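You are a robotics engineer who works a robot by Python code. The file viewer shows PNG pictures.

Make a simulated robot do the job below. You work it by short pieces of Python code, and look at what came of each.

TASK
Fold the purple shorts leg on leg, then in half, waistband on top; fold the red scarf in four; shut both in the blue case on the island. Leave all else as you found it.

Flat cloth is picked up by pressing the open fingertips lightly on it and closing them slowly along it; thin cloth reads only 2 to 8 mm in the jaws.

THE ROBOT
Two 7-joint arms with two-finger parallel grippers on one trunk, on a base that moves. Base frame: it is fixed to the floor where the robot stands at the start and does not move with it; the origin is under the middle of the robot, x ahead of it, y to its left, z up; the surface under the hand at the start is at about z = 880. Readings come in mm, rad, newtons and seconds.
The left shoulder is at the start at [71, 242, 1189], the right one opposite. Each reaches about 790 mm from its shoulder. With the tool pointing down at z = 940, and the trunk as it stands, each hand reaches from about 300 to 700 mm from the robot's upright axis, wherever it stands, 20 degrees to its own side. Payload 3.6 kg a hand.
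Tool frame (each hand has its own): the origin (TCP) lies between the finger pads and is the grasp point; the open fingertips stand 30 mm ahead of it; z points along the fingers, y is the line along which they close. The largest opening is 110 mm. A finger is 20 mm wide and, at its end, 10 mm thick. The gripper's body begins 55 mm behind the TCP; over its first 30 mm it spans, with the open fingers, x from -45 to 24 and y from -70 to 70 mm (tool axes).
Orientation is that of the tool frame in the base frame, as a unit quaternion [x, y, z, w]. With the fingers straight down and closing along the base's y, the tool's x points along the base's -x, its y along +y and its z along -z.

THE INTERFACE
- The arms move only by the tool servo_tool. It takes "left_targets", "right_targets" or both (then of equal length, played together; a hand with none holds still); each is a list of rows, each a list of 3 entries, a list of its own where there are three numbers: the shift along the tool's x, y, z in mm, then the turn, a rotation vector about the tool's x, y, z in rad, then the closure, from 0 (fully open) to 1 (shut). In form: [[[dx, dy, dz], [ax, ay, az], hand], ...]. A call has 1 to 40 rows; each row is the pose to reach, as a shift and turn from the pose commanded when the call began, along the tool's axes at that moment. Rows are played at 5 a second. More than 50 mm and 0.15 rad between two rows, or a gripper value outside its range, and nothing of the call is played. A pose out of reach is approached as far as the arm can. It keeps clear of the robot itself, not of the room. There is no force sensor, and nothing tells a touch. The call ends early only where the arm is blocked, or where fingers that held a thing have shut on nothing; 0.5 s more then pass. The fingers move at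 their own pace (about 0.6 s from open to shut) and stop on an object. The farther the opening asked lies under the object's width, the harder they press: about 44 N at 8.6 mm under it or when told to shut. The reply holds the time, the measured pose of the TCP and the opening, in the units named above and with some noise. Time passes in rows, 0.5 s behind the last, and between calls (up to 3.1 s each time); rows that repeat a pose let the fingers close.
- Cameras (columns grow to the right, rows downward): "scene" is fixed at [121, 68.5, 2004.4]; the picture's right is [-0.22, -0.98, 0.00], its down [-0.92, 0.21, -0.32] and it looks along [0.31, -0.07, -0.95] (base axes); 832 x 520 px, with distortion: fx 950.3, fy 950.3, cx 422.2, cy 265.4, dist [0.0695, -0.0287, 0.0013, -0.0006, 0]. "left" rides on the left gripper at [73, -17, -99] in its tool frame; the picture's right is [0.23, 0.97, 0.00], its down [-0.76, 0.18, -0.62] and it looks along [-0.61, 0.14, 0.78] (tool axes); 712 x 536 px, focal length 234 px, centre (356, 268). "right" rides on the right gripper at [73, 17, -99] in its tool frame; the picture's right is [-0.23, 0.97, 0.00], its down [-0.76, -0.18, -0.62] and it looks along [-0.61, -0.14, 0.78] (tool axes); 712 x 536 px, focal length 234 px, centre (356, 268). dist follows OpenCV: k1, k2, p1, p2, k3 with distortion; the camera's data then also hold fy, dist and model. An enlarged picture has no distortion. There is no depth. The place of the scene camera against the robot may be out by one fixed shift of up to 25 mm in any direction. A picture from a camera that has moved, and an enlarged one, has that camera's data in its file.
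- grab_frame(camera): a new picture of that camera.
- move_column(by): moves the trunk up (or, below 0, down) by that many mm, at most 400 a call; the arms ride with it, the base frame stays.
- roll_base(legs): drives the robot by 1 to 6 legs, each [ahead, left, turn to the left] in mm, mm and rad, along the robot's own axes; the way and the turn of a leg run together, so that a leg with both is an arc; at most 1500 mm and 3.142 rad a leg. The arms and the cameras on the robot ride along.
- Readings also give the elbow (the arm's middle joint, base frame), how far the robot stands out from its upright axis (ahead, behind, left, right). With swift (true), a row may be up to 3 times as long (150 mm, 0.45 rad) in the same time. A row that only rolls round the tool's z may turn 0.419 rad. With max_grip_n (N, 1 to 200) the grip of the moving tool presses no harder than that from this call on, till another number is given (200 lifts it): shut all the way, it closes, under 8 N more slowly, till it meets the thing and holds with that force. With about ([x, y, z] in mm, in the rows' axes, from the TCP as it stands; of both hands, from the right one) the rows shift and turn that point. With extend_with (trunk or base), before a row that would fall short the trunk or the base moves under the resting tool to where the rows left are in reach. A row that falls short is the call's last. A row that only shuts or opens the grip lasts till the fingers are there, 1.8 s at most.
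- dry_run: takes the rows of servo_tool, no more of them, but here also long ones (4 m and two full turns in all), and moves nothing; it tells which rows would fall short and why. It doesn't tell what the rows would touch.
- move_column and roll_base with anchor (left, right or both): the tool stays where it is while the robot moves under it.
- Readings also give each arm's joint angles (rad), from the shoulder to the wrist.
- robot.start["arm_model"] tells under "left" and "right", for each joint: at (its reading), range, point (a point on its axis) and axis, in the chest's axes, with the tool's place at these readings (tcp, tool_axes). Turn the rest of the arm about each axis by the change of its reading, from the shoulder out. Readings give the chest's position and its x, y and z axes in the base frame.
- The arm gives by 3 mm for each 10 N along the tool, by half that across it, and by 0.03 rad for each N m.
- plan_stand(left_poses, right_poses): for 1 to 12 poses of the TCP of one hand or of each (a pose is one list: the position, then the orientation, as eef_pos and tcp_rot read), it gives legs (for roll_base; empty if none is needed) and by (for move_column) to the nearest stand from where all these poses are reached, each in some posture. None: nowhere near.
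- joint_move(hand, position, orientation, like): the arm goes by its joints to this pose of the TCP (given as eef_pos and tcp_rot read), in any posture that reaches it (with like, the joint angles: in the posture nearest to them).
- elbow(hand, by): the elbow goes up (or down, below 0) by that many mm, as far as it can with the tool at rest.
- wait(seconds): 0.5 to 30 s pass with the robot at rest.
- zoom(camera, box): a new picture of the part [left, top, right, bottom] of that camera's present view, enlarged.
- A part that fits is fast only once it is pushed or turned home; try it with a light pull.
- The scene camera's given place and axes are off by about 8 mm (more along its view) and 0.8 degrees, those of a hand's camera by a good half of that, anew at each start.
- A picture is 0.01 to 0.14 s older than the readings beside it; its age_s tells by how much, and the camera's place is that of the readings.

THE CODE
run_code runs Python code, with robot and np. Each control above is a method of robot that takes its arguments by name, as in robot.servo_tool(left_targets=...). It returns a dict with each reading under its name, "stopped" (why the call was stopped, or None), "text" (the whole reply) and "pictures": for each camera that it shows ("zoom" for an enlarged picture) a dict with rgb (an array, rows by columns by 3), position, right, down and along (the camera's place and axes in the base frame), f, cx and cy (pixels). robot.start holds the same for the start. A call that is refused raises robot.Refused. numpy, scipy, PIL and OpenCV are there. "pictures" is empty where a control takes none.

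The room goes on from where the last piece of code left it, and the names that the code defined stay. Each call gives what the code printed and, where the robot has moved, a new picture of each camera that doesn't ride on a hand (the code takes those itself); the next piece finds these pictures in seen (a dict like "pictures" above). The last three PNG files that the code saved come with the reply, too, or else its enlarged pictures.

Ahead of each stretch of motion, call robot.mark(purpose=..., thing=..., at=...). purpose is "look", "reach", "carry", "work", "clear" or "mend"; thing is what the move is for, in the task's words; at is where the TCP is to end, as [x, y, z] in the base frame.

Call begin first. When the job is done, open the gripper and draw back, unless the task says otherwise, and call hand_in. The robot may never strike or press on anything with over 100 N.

Request:
begin()

```text
The code runs in /workdir/runs/start0.
clock: 0.0
left_eef_pos: [324.2, 132.7, 1191.2]
left_tcp_rot: [-0.004, 1.0, 0.001, -0.002]
left_width: 109.9
left_joint angles: [2.054, 0.639, -1.223, 2.154, -1.892, 2.353, -2.363]
left_elbow: [320.0, 406.0, 1287.0]
right_eef_pos: [328.5, -109.8, 1130.5]
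right_tcp_rot: [0.003, 1.0, -0.003, -0.003]
right_width: 109.9
right_joint angles: [1.97, 0.595, -1.342, 2.225, -1.909, 2.15, -2.194]
right_elbow: [334.9, -393.0, 1265.2]
trunk travel left (down, up): [-304.0, 459.0]
robot x, y, heading: [-0.9, -3.0, -0.003]
stands out: [410.0, 280.0, 470.0, 460.0]
chest position: [52.3, -0.0, 1191.3]
chest axes: [[0.9896, 0.0, -0.144], [0.0, 1.0, 0.0], [0.144, 0.0, 0.9896]]
at 0 s; pictures: scene
```

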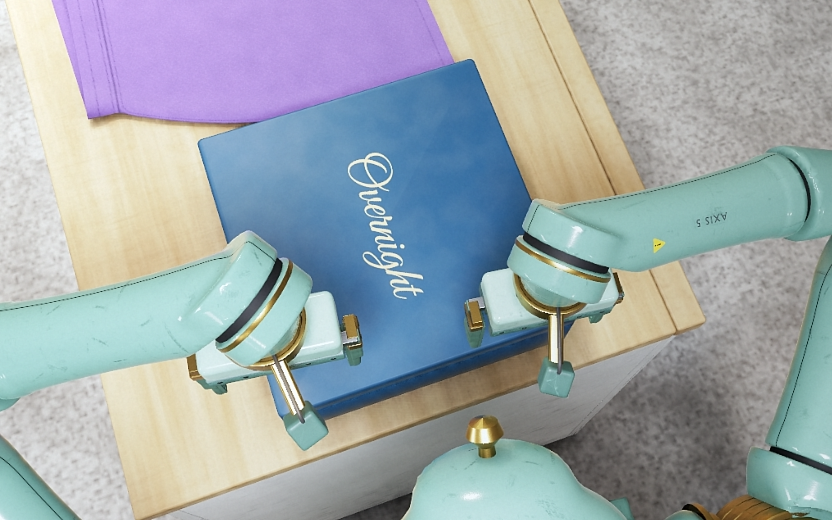

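```python
from PIL import Image
import json
print(robot.start.keys())
print(robot.start['text'])
print(robot.start['arm_model'])
for c in ['left','right']:
    r=robot.grab_frame(camera=c)
    p=r['pictures'][c]
    print({k:v for k,v in p.items() if k!='rgb'})
    Image.fromarray(p['rgb']).save(c+'.png')
print({k:v for k,v in robot.start['pictures']['scene'].items() if k!='rgb'})
print([m for m in dir(robot) if not m.startswith('_')])
```

```text
dict_keys(['stopped', 'text', 'clock', 'left_eef_pos', 'left_tcp_rot', 'left_width', 'left_joint angles', 'left_elbow', 'right_eef_pos', 'right_tcp_rot', 'right_width', 'right_joint angles', 'right_elbow', 'trunk travel left (down, up)', 'robot x, y, heading', 'stands out', 'chest position', 'chest axes', 'pictures', 'arm_model'])
clock: 0.0
left_eef_pos: [324.2, 132.7, 1191.2]
left_tcp_rot: [-0.004, 1.0, 0.001, -0.002]
left_width: 109.9
left_joint angles: [2.054, 0.639, -1.223, 2.154, -1.892, 2.353, -2.363]
left_elbow: [320.0, 406.0, 1287.0]
right_eef_pos: [328.5, -109.8, 1130.5]
right_tcp_rot: [0.003, 1.0, -0.003, -0.003]
right_width: 109.9
right_joint angles: [1.97, 0.595, -1.342, 2.225, -1.909, 2.15, -2.194]
right_elbow: [334.9, -393.0, 1265.2]
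trunk travel left (down, up): [-304.0, 459.0]
robot x, y, heading: [-0.9, -3.0, -0.003]
stands out: [410.0, 280.0, 470.0, 460.0]
chest position: [52.3, -0.0, 1191.3]
chest axes: [[0.9896, 0.0, -0.144], [0.0, 1.0, 0.0], [0.144, 0.0, 0.9896]]
{'left': {'at': [2.05513, 0.63914, -1.2226, 2.15461, -1.89246, 2.35288, -2.3637], 'range': [[-1.15192, 2.96706], [-0.40143, 2.56563], [-2.56563, 2.56563], [0.03491, 2.51327], [-2.86234, 2.86234], [-2.86234, 2.86234], [-3.00197, 3.00197]], 'point': [[19.4, 173.7, 0.2], [19.4, 241.7, 0.2], [85.8, 297.5, 35.2], [250.8, 405.8, 133.3], [263.3, 319.9, 175.8], [241.8, 132.2, 227.4], [249.5, 132.3, 173.0]], 'axis': [[0.0, -1.0, 0.0], [-0.466, 0.0, 0.8848], [-0.7101, -0.5965, -0.374], [0.6181, -0.2738, -0.7368], [0.1101, 0.9583, -0.2638], [0.5253, 0.6216, 0.5812], [-0.1412, -0.0017, 0.99]], 'slides': [False, False, False, False, False, False, False], 'tcp': [268.6, 132.5, 39.3], 'tool_axes': [[-0.9899, -0.0092, -0.1412], [-0.0094, 1.0, 0.0003], [0.1412, 0.0017, -0.99]]}, 'right': {'at': [1.97135, 0.59463, -1.34146, 2.2246, -1.90991, 2.14972, -2.19353], 'range': [[-1.15192, 2.96706], [-0.40143, 2.56563], [-2.56563, 2.56563], [0.03491, 2.51327], [-2.86234, 2.86234], [-2.86234, 2.86234], [-3.00197, 3.00197]], 'point': [[19.4, -173.7, 0.2], [19.4, -241.7, 0.2], [90.8, -294.2, 30.5], [269.4, -393.0, 113.4], [281.9, -301.2, 141.1], [255.3, -109.1, 168.2], [262.9, -109.3, 113.8]], 'axis': [[0.0, -1.0, 0.0], [0.3904, 0.0, -0.9207], [0.7627, -0.5602, 0.3234], [-0.4973, -0.1883, 0.8469], [-0.1357, 0.981, 0.1384], [-0.6244, 0.5073, -0.594], [0.1376, -0.0044, -0.9905]], 'slides': [False, False, False, False, False, False, False], 'tcp': [281.4, -109.9, -20.0], 'tool_axes': [[-0.9905, 0.0064, -0.1376], [0.0069, 1.0, -0.0035], [0.1376, -0.0044, -0.9905]]}}
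{'position': array([ 252.3,  114.8, 1289.3]), 'right': array([-0.2368,  0.9716,  0.0024]), 'down': array([0.7626, 0.1844, 0.62  ]), 'along': array([ 0.602 ,  0.1486, -0.7846]), 'f': 234.2, 'cx': 356.0, 'cy': 268.0, 'age_s': 0.037}
{'position': array([ 256.6,  -92.6, 1228.9]), 'right': array([ 0.2328,  0.9725, -0.0064]), 'down': array([ 0.7657, -0.1792,  0.6178]), 'along': array([ 0.5997, -0.1488, -0.7863]), 'f': 234.2, 'cx': 356.0, 'cy': 268.0, 'age_s': 0.045}
{'position': array([ 121. ,   68.5, 2004.4]), 'right': array([-0.2192, -0.9757,  0.    ]), 'down': array([-0.9244,  0.2076, -0.32  ]), 'along': array([ 0.3122, -0.0701, -0.9474]), 'f': 950.3, 'cx': 422.2, 'cy': 265.4, 'fy': 950.3, 'dist': array([ 0.0695, -0.0287,  0.0013, -0.0006,  0.    ]), 'model': 'radial', 'age_s': 0.117}
['Refused', 'start']
at 0 s; pictures: left.png, right.png
```

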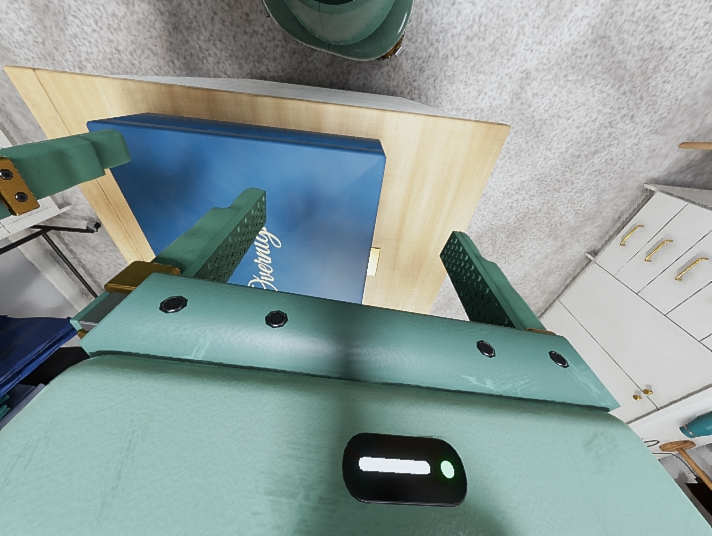

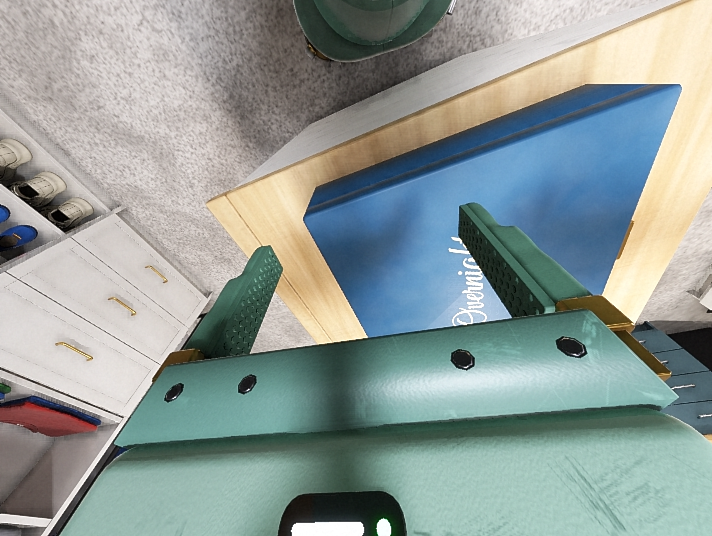

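```python
import cv2
from scipy.spatial.transform import Rotation as Rot
np.set_printoptions(precision=1,suppress=True)
def ray(p,u,v):
    if 'dist' in p and p.get('dist') is not None and np.any(np.array(p['dist'])!=0):
        K=np.array([[p['f'],0,p['cx']],[0,p.get('fy',p['f']),p['cy']],[0,0,1.]])
        x,y=cv2.undistortPoints(np.array([[[u,v]]],float),K,np.array(p['dist'],float))[0,0]
    else:
        x=(u-p['cx'])/p['f']; y=(v-p['cy'])/p['f']
    d=np.array(p['along'])+x*np.array(p['right'])+y*np.array(p['down'])
    return np.array(p['position'],float),d/np.linalg.norm(d)
def onz(p,u,v,z):
    o,d=ray(p,u,v); return o+d*(z-o[2])/d[2]
def proj(p,P):
    P=np.atleast_2d(np.array(P,float))-p['position']
    x=P@p['right']; y=P@p['down']; z=P@p['along']
    x=x/z;y=y/z
    if 'dist' in p and p.get('dist') is not None:
        k1,k2,p1,p2,k3=p['dist']; r2=x*x+y*y; s=1+k1*r2+k2*r2**2+k3*r2**3
        x,y=x*s+2*p1*x*y+p2*(r2+2*x*x), y*s+p1*(r2+2*y*y)+2*p2*x*y
    return np.stack([p['f']*x+p['cx'],p.get('fy',p['f'])*y+p['cy']],-1)
def tri(obs):
    A=np.zeros((3,3));b=np.zeros(3);R=[]
    for p,u,v in obs:
        o,d=ray(p,u,v);M=np.eye(3)-np.outer(d,d);A+=M;b+=M@o;R.append((o,M))
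    X=np.linalg.solve(A,b)
    return X,[round(float(np.linalg.norm(M@(X-o))),1) for o,M in R]
def grab(c,name=None):
    p=robot.grab_frame(camera=c)['pictures'][c]
    if name: Image.fromarray(p['rgb']).save(name+'.png')
    return p
def zoom(c,box,name=None):
    p=robot.zoom(camera=c,box=list(box))['pictures']['zoom']
    if name: Image.fromarray(p['rgb']).save(name+'.png')
    return p
S0=robot.start['pictures']['scene'];L0=grab('left');R0=grab('right')
print('island near left',tri([(S0,134,519),(L0,510,126)]))
print('island near right',tri([(S0,705,322),(L0,4,67),(R0,207,203)]))
print('case top near left',tri([(L0,385,155),(R0,681,86)]))
print('case top near right',tri([(L0,87,123),(R0,304,216)]))
for z in (780,800,820,880):
    print(z,[onz(S0,u,v,z) for u,v in [(198,140),(473,59),(134,519),(705,322),(87,119),(10,0),(558,0)]])
zoom('left',(300,120,460,320),'a');zoom('right',(540,60,712,300),'b');zoom('scene',(0,0,500,312),'c')
```

```text
island near left (array([257.5, 368.4, 865.9]), [12.6, 12.6])
island near right (array([ 342.2, -334. ,  893.3]), [3.9, 5.7, 9.3])
case top near left (array([315. , 165.5, 982.8]), [4.7, 4.7])
case top near right (array([ 364.5, -185.8,  964.1]), [0.6, 0.6])
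780 [array([777.1, 246.6, 780. ]), array([ 819.3, -164.5,  780. ]), array([280.2, 397.3, 780. ]), array([ 365.2, -370.6,  780. ]), array([843.2, 394.2, 780. ]), array([1061.7,  480.6,  780. ]), array([ 888.1, -311.6,  780. ])]
800 [array([766.4, 243.7, 800. ]), array([ 807.9, -160.7,  800. ]), array([277.6, 392. , 800. ]), array([ 361.2, -363.4,  800. ]), array([831.5, 388.9, 800. ]), array([1046.3,  473.9,  800. ]), array([ 875.6, -305.4,  800. ])]
820 [array([755.7, 240.7, 820. ]), array([ 796.5, -156.9,  820. ]), array([275. , 386.6, 820. ]), array([ 357.2, -356.3,  820. ]), array([819.7, 383.6, 820. ]), array([1031. ,  467.2,  820. ]), array([ 863.1, -299.2,  820. ])]
880 [array([723.5, 232. , 880. ]), array([ 762.3, -145.5,  880. ]), array([267.2, 370.5, 880. ]), array([ 345.2, -334.7,  880. ]), array([784.3, 367.6, 880. ]), array([984.9, 447. , 880. ]), array([ 825.5, -280.5,  880. ])]
at 0 s; pictures: a.png, b.png, c.png
```

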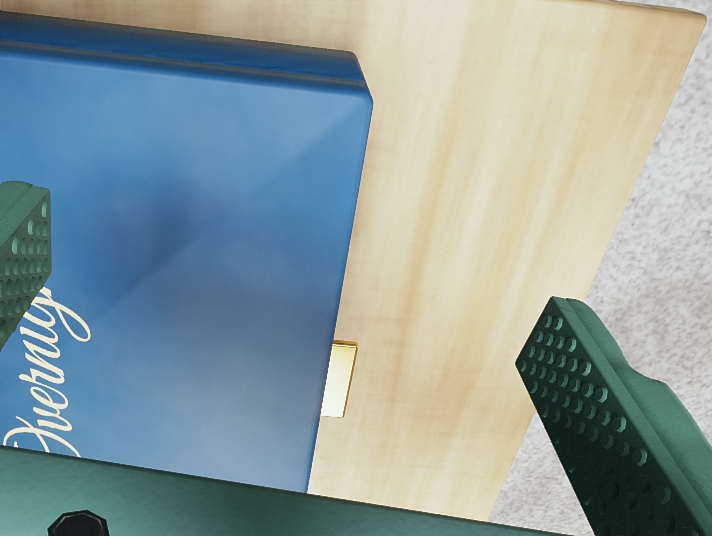

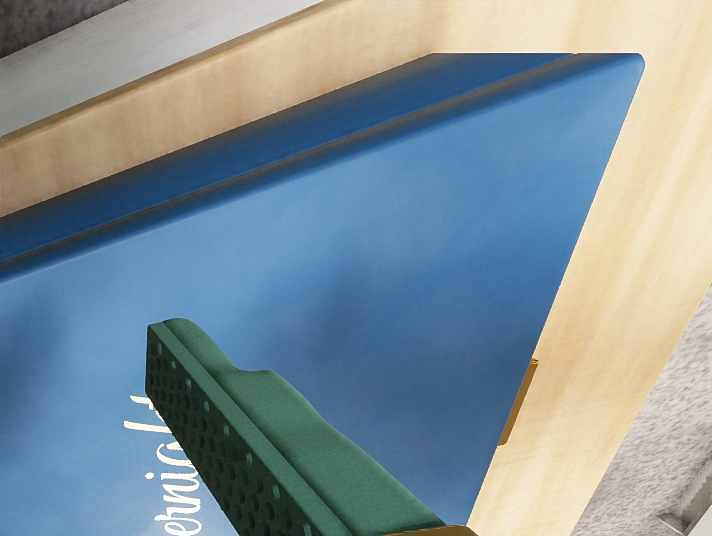

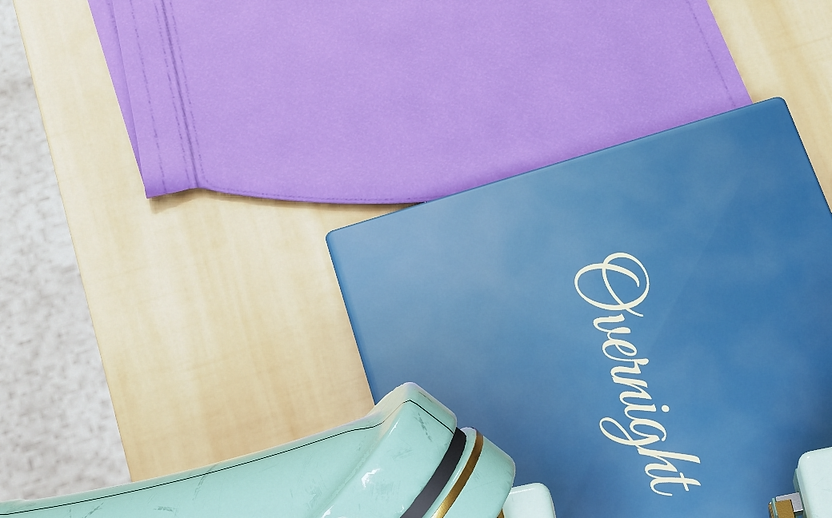

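```python
for uv in [(646,186),(588,255),(540,315),(560,290),(680,145)]:
    print('L',uv,onz(L0,*uv,0))
for uv in [(116,210),(212,295),(170,255),(640,325),(632,335),(690,290),(310,124),(247,176)]:
    print('R',uv,onz(R0,*uv,0))
def ortho(pics,z,x0,x1,y0,y1,s=1.0):
    # top view: image up = +x, left = +y
    xs=np.arange(x1,x0,-s);ys=np.arange(y1,y0,-s)
    X,Y=np.meshgrid(xs,ys,indexing='ij');P=np.stack([X.ravel(),Y.ravel(),np.full(X.size,z)],1)
    uv=proj(pics,P).astype(np.float32); front=((P-pics['position'])@pics['along'])>0
    uv[~front]=-1
    return cv2.remap(pics['rgb'],uv[:,0].reshape(X.shape),uv[:,1].reshape(X.shape),cv2.INTER_LINEAR)
Image.fromarray(np.hstack([ortho(L0,0,-1000,3000,-2500,2500,6),ortho(R0,0,-1000,3000,-2500,2500,6)])).save('a.png')
zoom('left',(480,100,712,536),'b');zoom('right',(600,230,712,480),'c')
```

```text
L (646, 186) [ 306.2 1776.4    0. ]
L (588, 255) [ 765.6 1852.8    0. ]
L (540, 315) [1366.7 1973.4    0. ]
L (560, 290) [1084.3 1916.7    0. ]
L (680, 145) [ 105.4 1740.7    0. ]
R (116, 210) [  482.6 -1543.2     0. ]
R (212, 295) [ 1198.1 -1418.7     0. ]
R (170, 255) [  817.6 -1465.7     0. ]
R (640, 325) [2296.2 1791.5    0. ]
R (632, 335) [2433.4 1791.3    0. ]
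R (690, 290) [1929.2 1942.7    0. ]
R (310, 124) [ 344.3 -334.8    0. ]
R (247, 176) [ 484.8 -728.6   -0. ]
at 0 s; pictures: a.png, b.png, c.png
```

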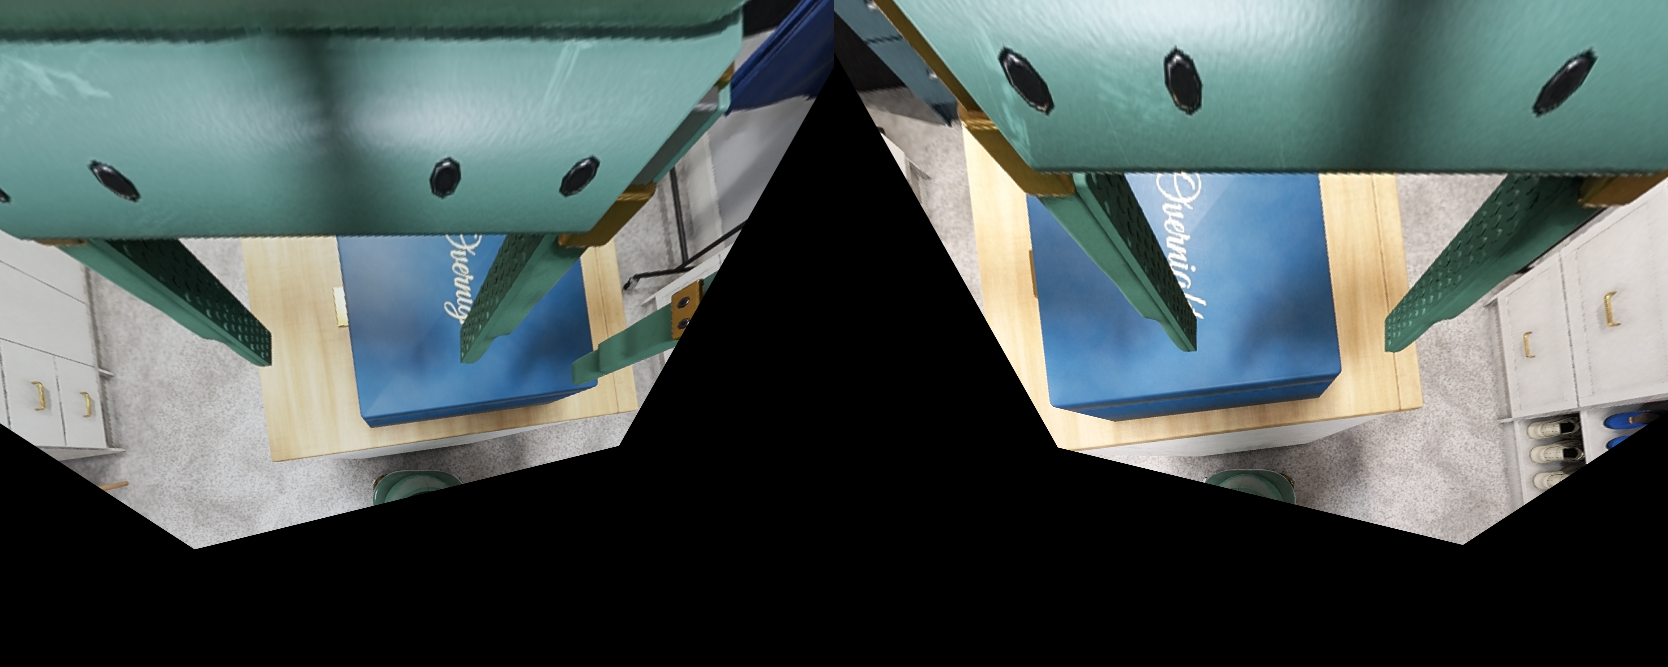

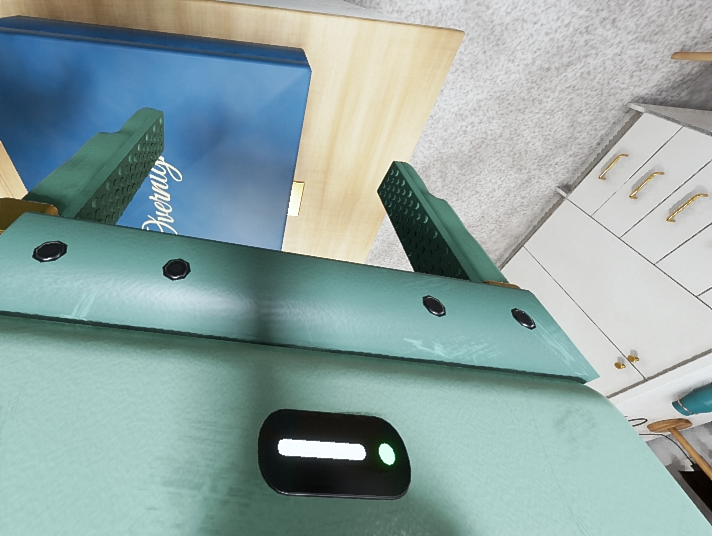

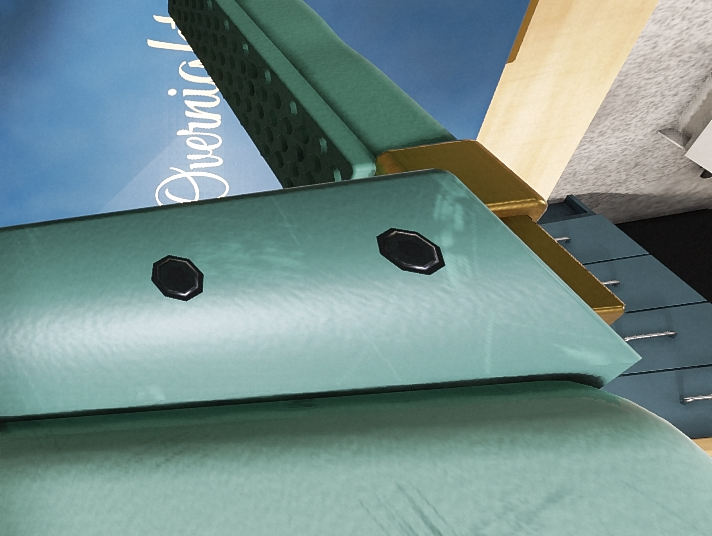

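```python
Z1=zoom('left',(350,235,400,285),'a');Z2=zoom('right',(600,210,650,270),'b')
Image.fromarray(ortho(S0,880,150,1100,-420,500,1)).save('c.png')
for z in (950,960,970):
    print(z,[onz(S0,u,v,z) for u,v in [(198,140),(473,59)]],[onz(L0,u,v,z) for u,v in [(385,155),(87,123)]],[onz(R0,u,v,z) for u,v in [(681,86),(304,216)]])
print('bottom',onz(L0,381,140,880),onz(L0,142,113,880),onz(R0,587,84,880),onz(R0,316,186,880))
print('island',onz(L0,510,126,880),onz(L0,4,67,880),onz(R0,207,203,880))
```

```text
950 [array([686. , 221.8, 950. ]), array([ 722.4, -132.2,  950. ])] [array([316.4, 171.2, 950. ]), array([ 368.7, -198.5,  950. ])] [array([328.3, 200.5, 950. ]), array([ 370.9, -190.9,  950. ])]
960 [array([680.7, 220.4, 960. ]), array([ 716.7, -130.3,  960. ])] [array([314.5, 169.5, 960. ]), array([ 365.3, -189.3,  960. ])] [array([325.7, 189.9, 960. ]), array([ 366.8, -187.4,  960. ])]
970 [array([675.3, 218.9, 970. ]), array([ 711. , -128.4,  970. ])] [array([312.6, 167.8, 970. ]), array([ 361.9, -180.1,  970. ])] [array([323.1, 179.4, 970. ]), array([ 362.7, -183.8,  970. ])]
bottom [310.6 170.  880. ] [ 359.5 -179.7  880. ] [318.8 167.1 880. ] [ 358.3 -180.4  880. ]
island [246.6 353.4 880. ] [ 346.4 -340.9  880. ] [ 344.1 -355.2  880. ]
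at 0 s; pictures: a.png, b.png, c.png
```

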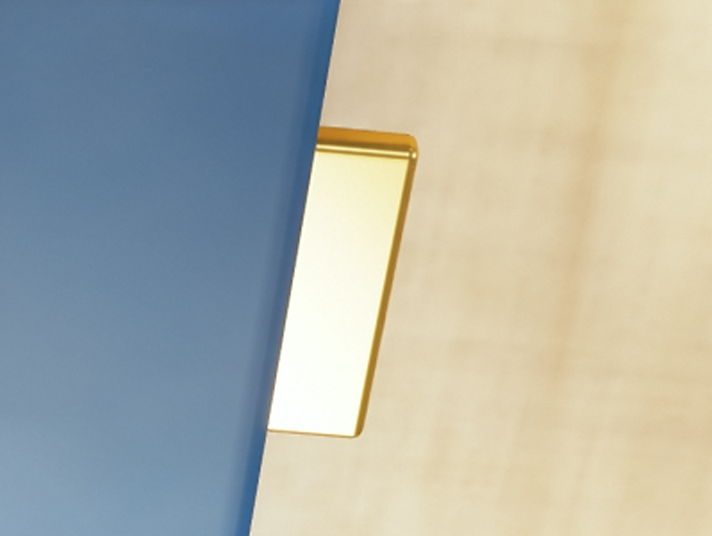

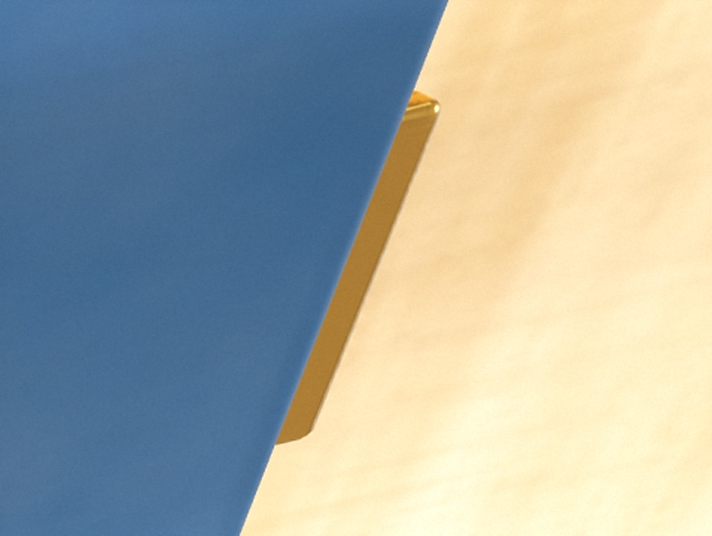

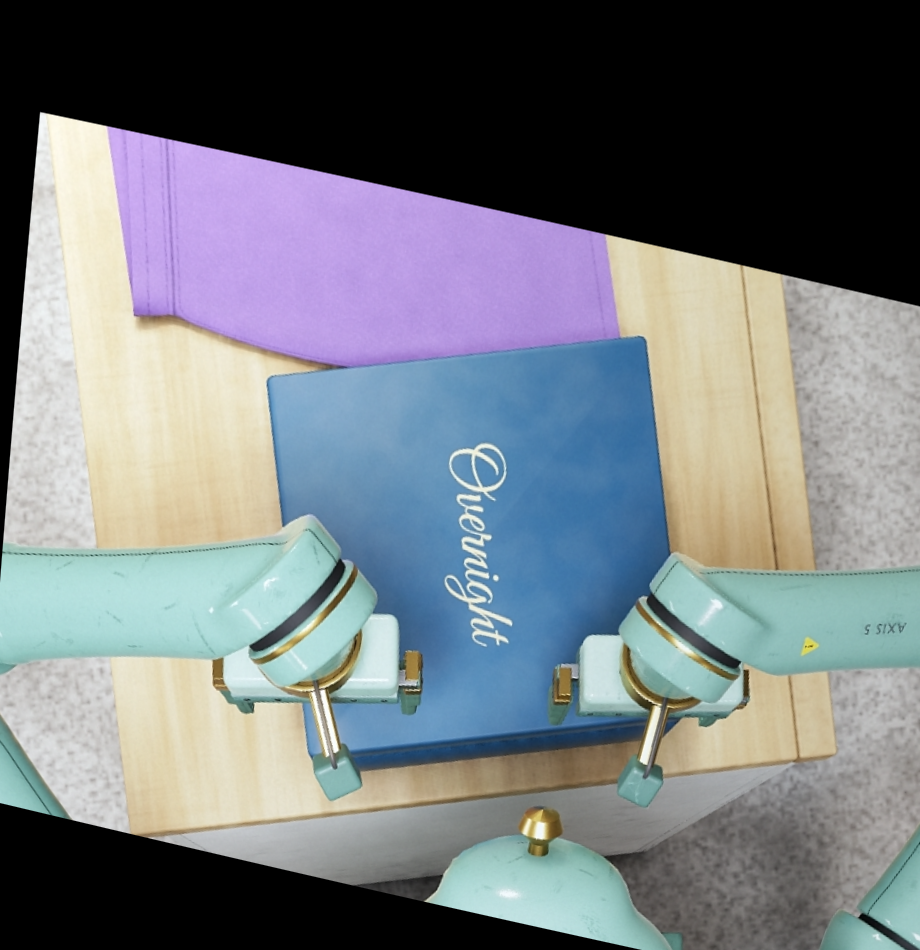

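```python
print('tab near',tri([(Z1,414,155),(Z2,437,107)]));print('tab far',tri([(Z1,360,433),(Z2,311,430)]))
for z in (940,950,955,960,965): print(z,onz(Z1,414,155,z),onz(Z1,360,433,z),onz(Z1,316,150,z),onz(Z2,437,107,z),onz(Z2,311,430,z))
Z3=zoom('left',(355,120,415,180),'a');Z4=zoom('right',(285,170,345,230),'b');Z5=zoom('scene',(490,290,610,365),'c')
```

```text
tab near (array([459.9, 206.3, 964.4]), [5.2, 5.2])
tab far (array([518.3, 214.9, 962.8]), [5.7, 5.7])
940 [468.9 213.4 940. ] [529.3 222.  940. ] [471.8 197.2 940. ] [485.6 236.  940. ] [549.1 244.  940. ]
950 [462.7 210.6 950. ] [521.3 219.  950. ] [465.6 194.9 950. ] [477.7 224.6 950. ] [539.  232.3 950. ]
955 [459.6 209.2 955. ] [517.4 217.4 955. ] [462.4 193.7 955. ] [473.8 218.9 955. ] [533.9 226.5 955. ]
960 [456.5 207.8 960. ] [513.4 215.9 960. ] [459.3 192.5 960. ] [469.8 213.3 960. ] [528.9 220.7 960. ]
965 [453.4 206.3 965. ] [509.4 214.4 965. ] [456.1 191.3 965. ] [465.8 207.6 965. ] [523.8 214.9 965. ]
at 0 s; pictures: a.png, b.png, c.png
```

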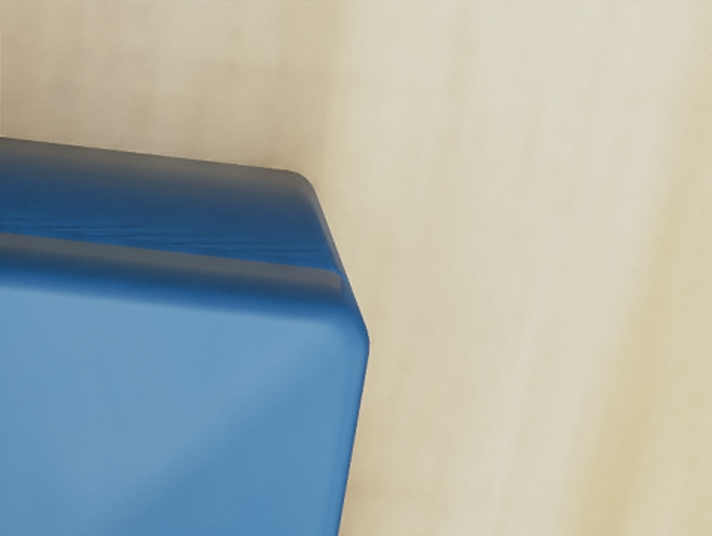

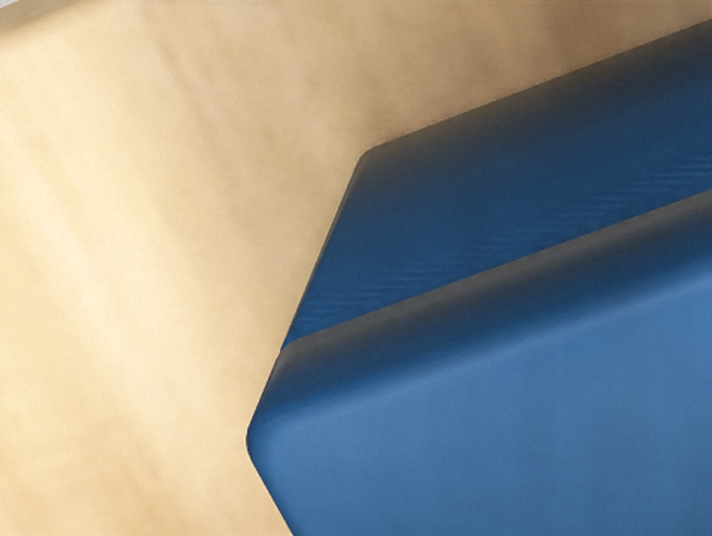

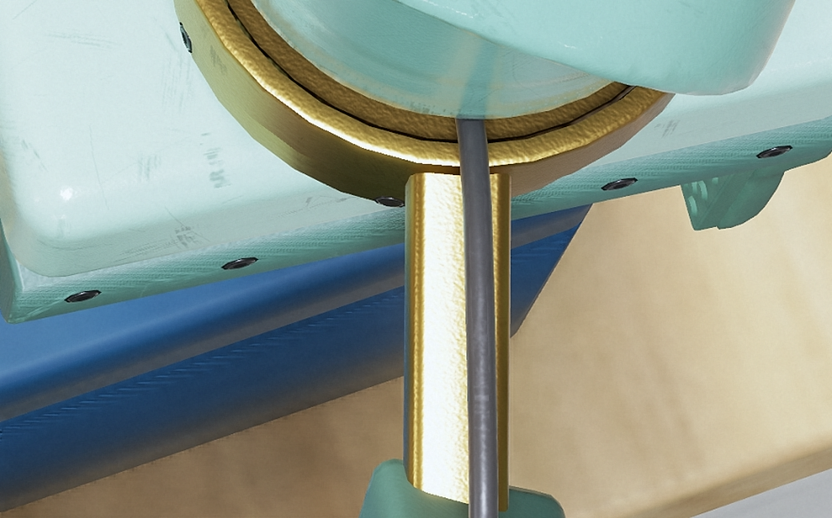

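```python
from scipy.spatial.transform import Slerp
from scipy.interpolate import CubicSpline, PchipInterpolator
from scipy.optimize import least_squares
A=np.array
ST={'last':robot.start}
CMD={}
def meas(h): 
    r=ST['last']; return A(r[h+'_eef_pos'],float),Rot.from_quat(r[h+'_tcp_rot'])
def sync(hs=('left','right')):
    for h in hs:
        p,R=meas(h); CMD[h]=(p,R,CMD[h][2] if h in CMD else 0.0)
sync()
def show(r=None):
    r=r or ST['last']
    print('stopped:',r['stopped'],'| t',r['clock'],'| base',r['robot x, y, heading'],'| chest',r['chest position'],r['chest axes'][0],r['trunk travel left (down, up)'])
    for h in ('left','right'):
        print(' ',h,r[h+'_eef_pos'],r[h+'_tcp_rot'],'w',r[h+'_width'],'elbow',r[h+'_elbow'],'q',r[h+'_joint angles'])
def rows_of(h,poses):
    p0,R0_,_=CMD[h]
    return [[R0_.inv().apply(A(p)-p0).tolist(),(R0_.inv()*R).as_rotvec().tolist(),float(np.clip(g,0,1))] for p,R,g in poses]
def play(left=None,right=None,**kw):
    n=max(len(left or []),len(right or []))
    P={h:(list(x)+[x[-1]]*(n-len(x))) for h,x in (('left',left),('right',right)) if x}
    for i in range(0,n,40):
        r=robot.servo_tool(**{h+'_targets':rows_of(h,x[i:i+40]) for h,x in P.items()},**kw)
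        ST['last']=r
        bad=r['stopped'] is not None
        for h,x in P.items():
            e=x[i:i+40][-1]; CMD[h]=(A(e[0],float),e[1],e[2])
        if bad:
            print('STOP',r['text']); sync(P.keys()); break
    for h in P:
        p,R=meas(h); print(h,'err',p-CMD[h][0],'rot',round((R.inv()*CMD[h][1]).magnitude(),3))
    return r
def dry(left=None,right=None):
    kw={h+'_targets':rows_of(h,x) for h,x in (('left',left),('right',right)) if x}
    return robot.dry_run(**kw)
def dense(way,m=400):
    P=A([w[0] for w in way],float);Rs=Rot.concatenate([w[1] for w in way]);G=A([w[2] for w in way],float)
    d=[max(np.linalg.norm(P[i+1]-P[i]),330*(Rs[i].inv()*Rs[i+1]).magnitude(),1e-3) for i in range(len(P)-1)]
    s=np.r_[0,np.cumsum(d)];t=np.linspace(0,s[-1],m)
    return PchipInterpolator(s,P)(t),Slerp(s,Rs)(t),np.interp(t,s,G)
def path(h,way,v=40,n=None,start=None,ease=(True,True)):
    # smooth path through way points from the commanded pose; v = top step in mm a row
    P,Rs,G=dense([start or CMD[h]]+list(way))
    ds=np.maximum(np.linalg.norm(np.diff(P,axis=0),axis=1),345*(Rs[:-1].inv()*Rs[1:]).magnitude())+1e-9
    s=np.r_[0,np.cumsum(ds)]
    def prof(n):
        w=np.ones(n)
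        k=min(2,n//3)
        for i in range(k):
            f=(i+1)/(k+1)
            if ease[0]: w[i]=f
            if ease[1]: w[-1-i]=f
        return w/w.sum()
    if n is None:
        n=1
        while prof(n).max()*s[-1]>v: n+=1
    t=np.clip(np.cumsum(prof(n))*s[-1],0,s[-1]); idx=np.interp(t,s,np.arange(len(s)))
    ii=np.arange(len(s));sl=Slerp(ii,Rs)
    return [(A([np.interp(i,ii,P[:,k]) for k in range(3)]),sl(i),float(np.interp(i,ii,G))) for i in idx]
def both(wl,wr,v=40,**k):
    n=max(len(path('left',wl,v,**k)),len(path('right',wr,v,**k)))
    return path('left',wl,n=n,**k),path('right',wr,n=n,**k)
def gw(w): return 1-w/110.
def RM(x,y,z): return Rot.from_matrix(np.stack([x,y,z],1))
AM=robot.start['arm_model']
def fk(h,q):
    m=AM[h];R=np.eye(3);t=np.zeros(3);pts=[]
    for i in range(7):
        p=A(m['point'][i]);pts.append(R@p+t)
        ax=A(m['axis'][i]);Ri=Rot.from_rotvec(ax/np.linalg.norm(ax)*(q[i]-m['at'][i])).as_matrix()
        t=R@(p-Ri@p)+t;R=R@Ri
    return R@A(m['tcp'])+t,R@A(m['tool_axes']).T,pts
def chest(r=None):
    r=r or ST['last'];return A(r['chest position']),A(r['chest axes']).T
def ik(h,p,R,q0,ch=None):
    c,C=ch or chest();pt=C.T@(A(p)-c);Rt=C.T@R.as_matrix();rg=A(AM[h]['range'])
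    def f(q):
        a,b,_=fk(h,q);return np.r_[a-pt,300*Rot.from_matrix(Rt.T@b).as_rotvec(),1.5*(q-q0)]
    q0=np.clip(A(q0),rg[:,0]+.03,rg[:,1]-.03)
    s=least_squares(f,q0,bounds=(rg[:,0]+.02,rg[:,1]-.02));pts=fk(h,s.x)[2]
    return s.x,np.linalg.norm(s.fun[:6]),[C@x+c for x in pts]
print(chest()[1]@fk('left',robot.start['left_joint angles'])[0]+chest()[0],chest()[1]@fk('right',robot.start['right_joint angles'])[0]+chest()[0])
ca=np.radians(7.5);aH=A([np.cos(ca),np.sin(ca),0]);eH=A([np.sin(ca),-np.cos(ca),0]);K=A([0,0,1.])
TAB=A([488,211.,960]);HINGE=TAB+373*eH
def forkR(phi,psi):
    phi,psi=np.radians([phi,psi]);z0=eH*np.cos(phi)-K*np.sin(phi);y=-eH*np.sin(phi)-K*np.cos(phi)
    z=z0*np.cos(psi)+aH*np.sin(psi);return RM(np.cross(y,z),y,z)
def lidpt(th,r,h=0):
    th=np.radians(th);return HINGE+r*(-eH*np.cos(th)+K*np.sin(th))+h*(eH*np.sin(th)+K*np.cos(th))
for turn in (0,-0.35,-0.5):
    Rz=Rot.from_rotvec([0,0,turn]).as_matrix();c,C=chest();ch=(Rz@c,Rz@C);q=A(robot.start['left_joint angles'])
    print('turn',turn)
    for th,phi in [(0,60),(0,25),(20,30),(45,45),(70,60),(90,70),(105,80)]:
        q,e,pts=ik('left',lidpt(th,390 if th==0 else 355),forkR(phi,15),q,ch);print(th,np.round(q,2).tolist(),round(e,1),pts[3],pts[5])
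r=dry(left=[(lidpt(th,390 if th==0 else 355),forkR(phi,15),.5) for th,phi in [(0,25),(20,30),(45,45),(70,60),(90,70),(105,80)]]);print(r['text'])
```

```text
[ 323.8  132.5 1191.2] [ 327.6 -110.1 1130.5]
turn 0
0 [1.29, 1.14, -1.3, 2.03, -2.03, 1.14, -2.4] 0.0 [ 217.1  513.3 1131.8] [ 425.1  312.4 1118.9]
0 [0.59, 1.12, -0.67, 1.88, -1.28, 0.8, -2.98] 0.0 [ 157.2  515.  1061.6] [ 415.4  386.3 1037.5]
20 [0.99, 1.06, -0.73, 2.05, -1.69, 1.02, -2.4] 0.0 [ 212.9  504.2 1092.2] [ 423.7  323.1 1173.2]
45 [1.66, 0.73, -0.98, 1.89, -1.96, 1.54, -2.17] 0.0 [ 321.6  430.5 1190.5] [ 438.3  212.3 1340.8]
70 [2.09, 0.2, -1.22, 1.33, -2.02, 1.81, -2.28] 0.0 [ 357.9  277.  1311. ] [ 460.1   46.2 1452.5]
90 [2.34, -0.38, -1.56, 0.44, -1.75, 1.86, -2.64] 12.0 [ 296.7   98.5 1353. ] [ 471.2  -93.6 1481.3]
105 [2.32, -0.38, -1.57, 0.66, -1.78, 1.74, -2.44] 94.6 [ 300.5   98.5 1347.7] [ 441.4 -134.6 1445.7]
turn -0.35
0 [1.79, 1.79, -1.9, 2.28, -1.94, 0.95, -2.36] 0.0 [ 219.4  507.9 1176.2] [ 425.1  312.4 1119. ]
0 [2.64, 2.32, -2.52, 2.1, -1.57, 1.11, -2.98] 8.8 [ 138.   463.  1014.9] [ 413.8  379.8 1043. ]
20 [2.78, 2.05, -2.41, 2.3, -1.69, 1.14, -2.47] 0.0 [ 208.6  485.4 1067.4] [ 423.7  323.1 1173.2]
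45 [2.82, 1.32, -2.22, 2.2, -1.53, 1.13, -2.01] 0.0 [ 308.5  460.8 1268.5] [ 438.3  212.3 1340.8]
70 [2.72, 0.66, -2.06, 1.72, -1.36, 1.32, -2.02] 0.0 [ 351.7  310.  1403.2] [ 460.1   46.1 1452.5]
90 [2.59, 0.15, -2.05, 1.12, -1.32, 1.58, -2.25] 0.0 [ 354.5  149.1 1420.1] [ 479.8 -103.  1487.5]
105 [2.32, -0.38, -1.97, 0.2, -1.71, 2.09, -2.77] 17.8 [ 324.   -11.1 1338. ] [ 483.8 -210.  1474.7]
turn -0.5
0 [2.03, 2.14, -2.03, 2.34, -2.0, 1.16, -2.56] 0.0 [ 193.2  485.4 1130.5] [ 425.1  312.4 1118.9]
0 [2.43, 2.48, -2.25, 2.17, -1.57, 1.15, -2.98] 23.3 [ 134.2  439.6 1022.3] [ 413.3  368.8 1051.9]
20 [2.48, 2.26, -2.03, 2.35, -1.65, 1.24, -2.57] 0.0 [ 197.8  460.9 1055.6] [ 423.7  323.1 1173.2]
45 [2.64, 1.61, -1.86, 2.29, -1.74, 1.48, -2.06] 0.0 [ 343.1  444.5 1196.4] [ 438.3  212.3 1340.8]
70 [2.62, 0.91, -1.83, 1.85, -1.68, 1.62, -1.97] 0.0 [ 409.4  312.8 1352.1] [ 460.1   46.1 1452.5]
90 [2.54, 0.41, -1.87, 1.33, -1.65, 1.75, -2.13] 0.0 [ 409.1  163.9 1400.6] [ 479.8 -103.  1487.5]
105 [2.4, -0.09, -2.0, 0.59, -1.67, 2.02, -2.55] 0.1 [ 368.7   11.2 1373.9] [ 495.8 -224.7 1483.6]
left hand would fall short: row 5, 6 (row 5: joint 2 at its end (1 is at the shoulder); short by 11.0 mm and 0.017 rad; no clear posture reaches the last pose from here; it does with the base 0.0 mm ahead and -200.0 to the left and the trunk moved by 150.0; with extend_with the robot looks for a place from which the rows are in reach)
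at 0 s; pictures: scene
```

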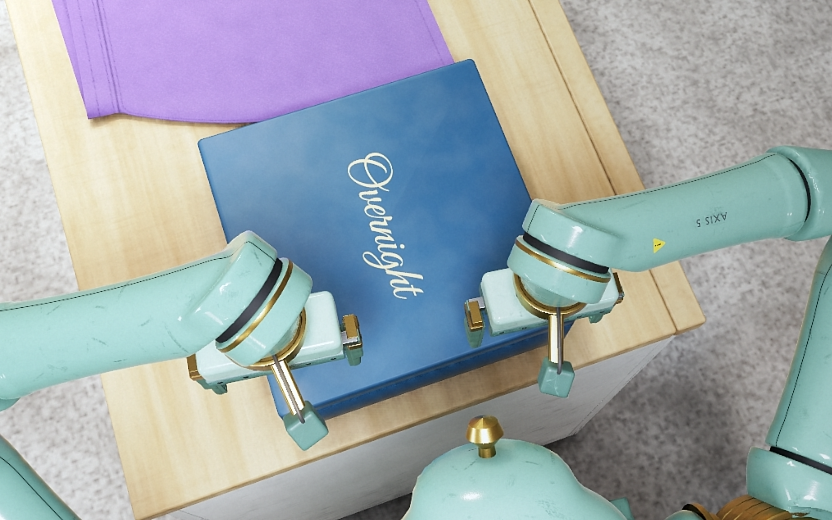

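```python
def ikm(h,p,R,q0,ch,wm=8):
    c,C=ch;pt=C.T@(A(p)-c);Rt=C.T@R.as_matrix();rg=A(AM[h]['range'])
    def f(q):
        a,b,_=fk(h,q);mg=np.minimum(q-rg[:,0],rg[:,1]-q)
        return np.r_[a-pt,300*Rot.from_matrix(Rt.T@b).as_rotvec(),1.0*(q-q0),wm*np.maximum(0,.4-mg)]
    q0=np.clip(A(q0),rg[:,0]+.03,rg[:,1]-.03)
    s=least_squares(f,q0,bounds=(rg[:,0]+.02,rg[:,1]-.02),max_nfev=60);pts=fk(h,s.x)[2]
    mg=np.minimum(s.x-rg[:,0],rg[:,1]-s.x)
    return s.x,np.linalg.norm(s.fun[:6]),[C@x+c for x in pts],mg
for dy,turn in [(-100,0),(-160,0),(-200,0),(-60,-.25),(-120,-.2),(0,-.4)]:
  for psi in (15,30,45):
    Rz=Rot.from_rotvec([0,0,turn]).as_matrix();c,C=chest();ch=(Rz@c+A([0,dy,0]),Rz@C);q=A(robot.start['left_joint angles']);out=[]
    for th,phi in [(0,60),(0,25),(20,30),(45,42),(70,55),(90,63),(108,72)]:
        q,e,pts,mg=ikm('left',lidpt(th,390 if th==0 else 355),forkR(phi,psi),q,ch);out.append('%d/%.2f(j%d)'%(e,mg.min(),mg.argmin()+1))
    print(dy,turn,psi,out,round(q[3],2))
```

```text
-100 0 15 ['0/0.23(j7)', '42/0.02(j7)', '0/0.20(j7)', '0/0.52(j7)', '0/0.59(j7)', '0/0.43(j2)', '22/0.02(j2)'] 0.47
-100 0 30 ['0/0.44(j4)', '7/0.02(j7)', '0/0.41(j4)', '0/0.43(j4)', '0/0.42(j5)', '0/0.40(j5)', '2/0.02(j2)'] 0.61
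-100 0 45 ['0/0.25(j5)', '0/0.49(j4)', '0/0.23(j4)', '0/0.25(j4)', '0/0.39(j5)', '0/0.40(j5)', '0/0.08(j2)'] 0.89
-160 0 15 ['6/0.02(j7)', '72/0.02(j7)', '5/0.02(j7)', '0/0.36(j7)', '0/0.49(j7)', '0/0.48(j7)', '0/0.16(j2)'] 0.6
-160 0 30 ['0/0.31(j7)', '36/0.02(j7)', '0/0.26(j7)', '0/0.49(j4)', '0/0.48(j5)', '0/0.40(j5)', '0/0.27(j2)'] 0.98
-160 0 45 ['0/0.43(j4)', '0/0.42(j5)', '0/0.35(j4)', '0/0.30(j4)', '0/0.18(j2)', '71/0.02(j2)', '178/0.02(j2)'] 1.97
-200 0 15 ['29/0.02(j7)', '93/0.02(j7)', '27/0.02(j7)', '0/0.24(j7)', '0/0.42(j7)', '0/0.46(j7)', '0/0.33(j2)'] 0.84
-200 0 30 ['0/0.06(j7)', '78/0.02(j3)', '9/0.02(j7)', '0/0.39(j1)', '0/0.39(j1)', '0/0.40(j1)', '0/0.39(j2)'] 1.14
-200 0 45 ['0/0.53(j4)', '0/0.27(j5)', '0/0.39(j5)', '0/0.16(j2)', '0/0.26(j2)', '39/0.02(j2)', '145/0.02(j2)'] 1.95
-60 -0.25 15 ['0/0.38(j7)', '33/0.02(j7)', '0/0.27(j7)', '0/0.40(j1)', '0/0.40(j1)', '0/0.44(j1)', '0/0.17(j2)'] 0.52
-60 -0.25 30 ['0/0.22(j4)', '2/0.02(j7)', '0/0.18(j4)', '0/0.21(j4)', '0/0.40(j1)', '0/0.43(j1)', '0/0.27(j2)'] 0.88
-60 -0.25 45 ['0/0.04(j5)', '0/0.09(j3)', '0/0.02(j4)', '0/0.05(j4)', '0/0.40(j1)', '0/0.43(j1)', '0/0.29(j2)'] 1.08
-120 -0.2 15 ['0/0.10(j7)', '60/0.02(j7)', '0/0.04(j7)', '0/0.40(j1)', '0/0.40(j1)', '0/0.43(j1)', '0/0.36(j2)'] 0.86
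-120 -0.2 30 ['0/0.37(j4)', '27/0.02(j7)', '0/0.33(j4)', '0/0.30(j4)', '0/0.40(j1)', '0/0.42(j1)', '0/0.41(j2)'] 1.12
-120 -0.2 45 ['0/0.24(j4)', '0/0.40(j3)', '0/0.16(j4)', '0/0.12(j4)', '0/0.40(j4)', '0/0.52(j5)', '0/0.44(j2)'] 1.3
0 -0.4 15 ['0/0.21(j4)', '13/0.02(j7)', '0/0.19(j4)', '0/0.27(j4)', '0/0.40(j1)', '0/0.46(j1)', '0/0.13(j2)'] 0.34
0 -0.4 30 ['0/0.06(j4)', '0/0.13(j7)', '1/0.02(j4)', '0/0.10(j4)', '0/0.40(j1)', '0/0.45(j1)', '0/0.26(j2)'] 0.77
0 -0.4 45 ['15/0.02(j4)', '0/0.06(j3)', '38/0.02(j4)', '16/0.02(j4)', '0/0.40(j1)', '0/0.45(j1)', '0/0.28(j2)'] 0.96
at 0 s; pictures: none, as the robot has not moved
```

```python
def roll(legs,**kw):
    x0,y0,t0=ST['last']['robot x, y, heading']
    r=robot.roll_base(legs=legs,**kw);ST['last']=r;sync();show(r);return r
robot.mark(purpose='reach',thing='lid of the blue case',at=[480,215,970])
r=roll([[5,-115,-0.10]])
S1=grab('scene');L1=grab('left','a');R1=grab('right','b')
print({k:v for k,v in S1.items() if k!='rgb'})
Image.fromarray(np.hstack([ortho(S0,972,150,1100,-420,500,1.3),ortho(S1,972,150,1100,-420,500,1.3)])).save('c.png')
```

```text
stopped: None | t 1.8 | base [-3.2, -114.9, -0.109] | chest [50.9, -117.8, 1191.1] [0.9844, -0.1012, -0.1439] [-304.0, 459.0]
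  left [334.5, -14.0, 1191.1] [0.046, 0.999, 0.001, -0.002] w 109.9 elbow [358.1, 258.0, 1286.9] q [2.056, 0.639, -1.222, 2.154, -1.892, 2.353, -2.363]
  right [314.4, -255.4, 1130.3] [0.054, 0.999, -0.002, -0.004] w 109.9 elbow [291.8, -537.9, 1264.3] q [1.97, 0.593, -1.342, 2.224, -1.909, 2.149, -2.194]
{'position': array([ 121. ,   68.5, 2004.4]), 'right': array([-0.2, -1. ,  0. ]), 'down': array([-0.9,  0.2, -0.3]), 'along': array([ 0.3, -0.1, -0.9]), 'f': 950.3, 'cx': 422.2, 'cy': 265.4, 'fy': 950.3, 'dist': array([ 0.1, -0. ,  0. , -0. ,  0. ]), 'model': 'radial', 'age_s': 0.086}
at 2 s; pictures: scene, a.png, b.png, c.png
```

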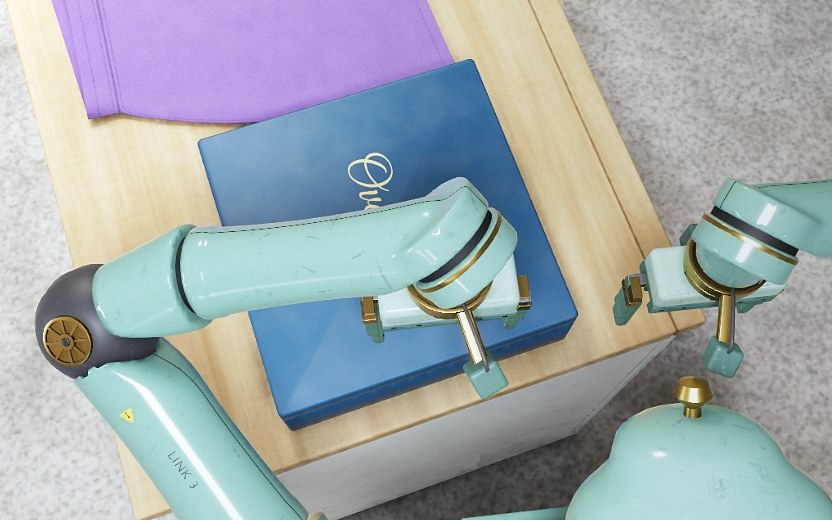

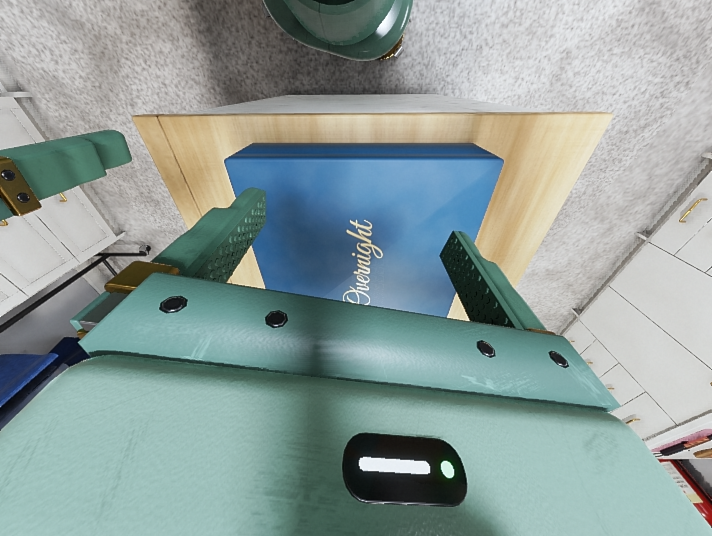

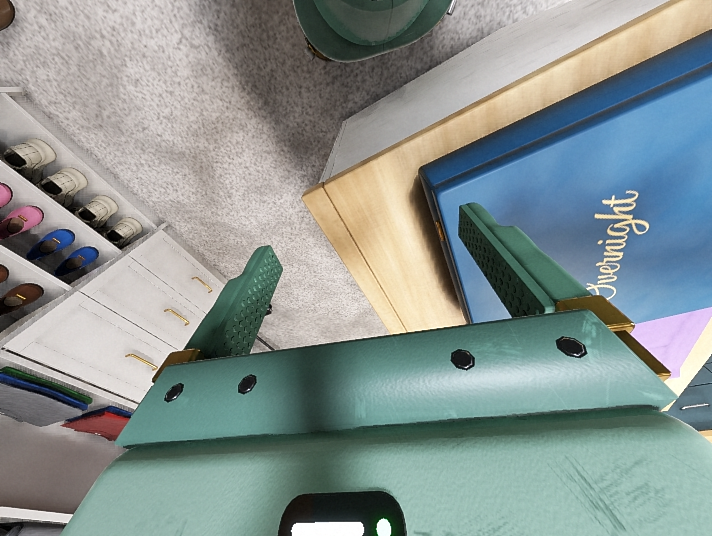

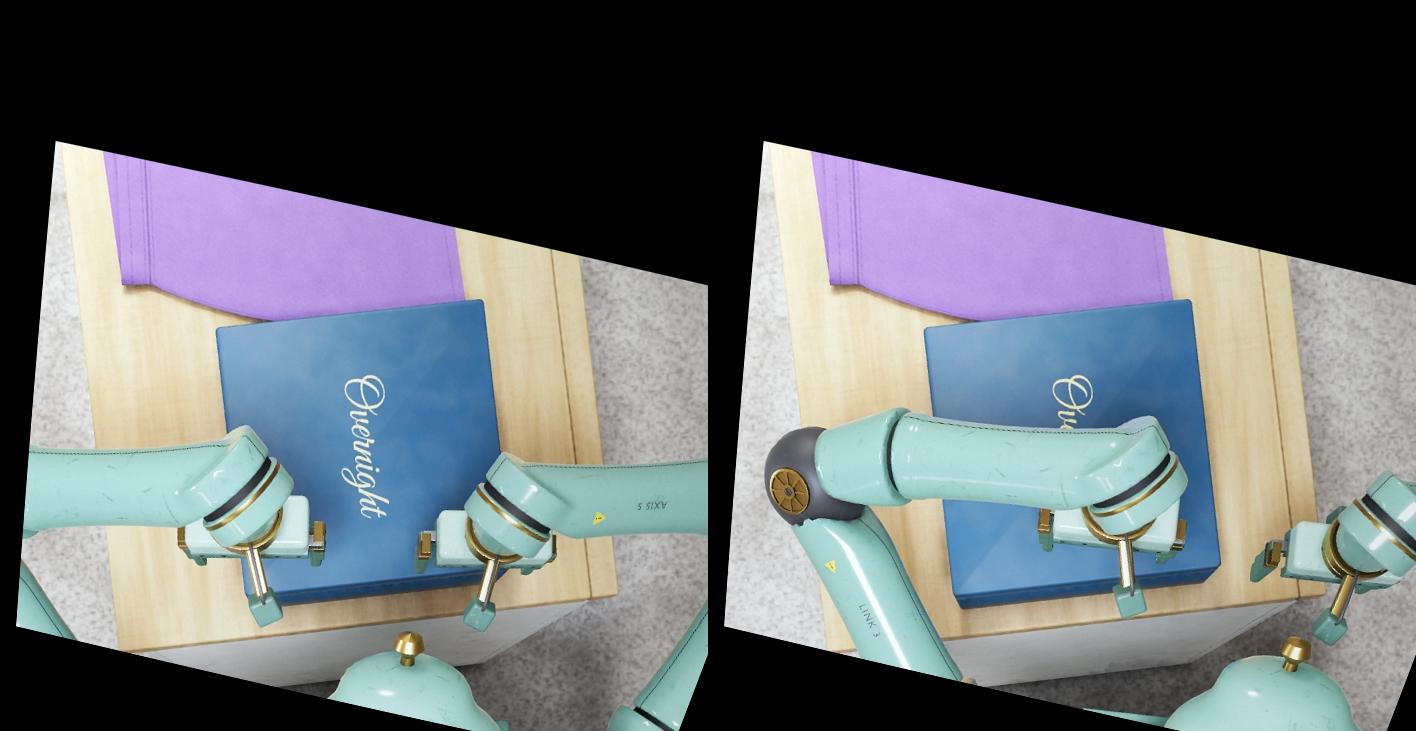

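```python
Z6=zoom('right',(390,155,490,265),'a');Z7=zoom('left',(210,125,280,180),'b');Z8=zoom('left',(455,125,525,180),'c')
print(tri([(L0,385,155),(L1,503,160),(R0,681,86)]),tri([(L0,87,123),(L1,224,160),(R0,304,216)]))
print(tri([(L0,510,126),(L1,612,113)]),tri([(L0,4,67),(L1,132,116),(R0,207,203),(R1,302,197)]))
print([onz(S1,u,v,972) for u,v in [(198,140),(473,59),(280,416),(578,314)]],onz(S1,290,430,880))
```

```text
(array([313.3, 165. , 983.1]), [3.2, 3.2, 6.3]) (array([ 363.2, -183.7,  965.6]), [0.3, 2.2, 1.9])
(array([245.5, 354.3, 878.3]), [1.1, 1.1]) (array([ 349.6, -364. ,  860.5]), [1.7, 3.5, 4.9, 1.3])
[array([674.2, 218.6, 972. ]), array([ 709.8, -128. ,  972. ]), array([326.9, 180.3, 972. ]), array([ 366.5, -166.3,  972. ])] [326.4 181.6 880. ]
at 2 s; pictures: a.png, b.png, c.png
```

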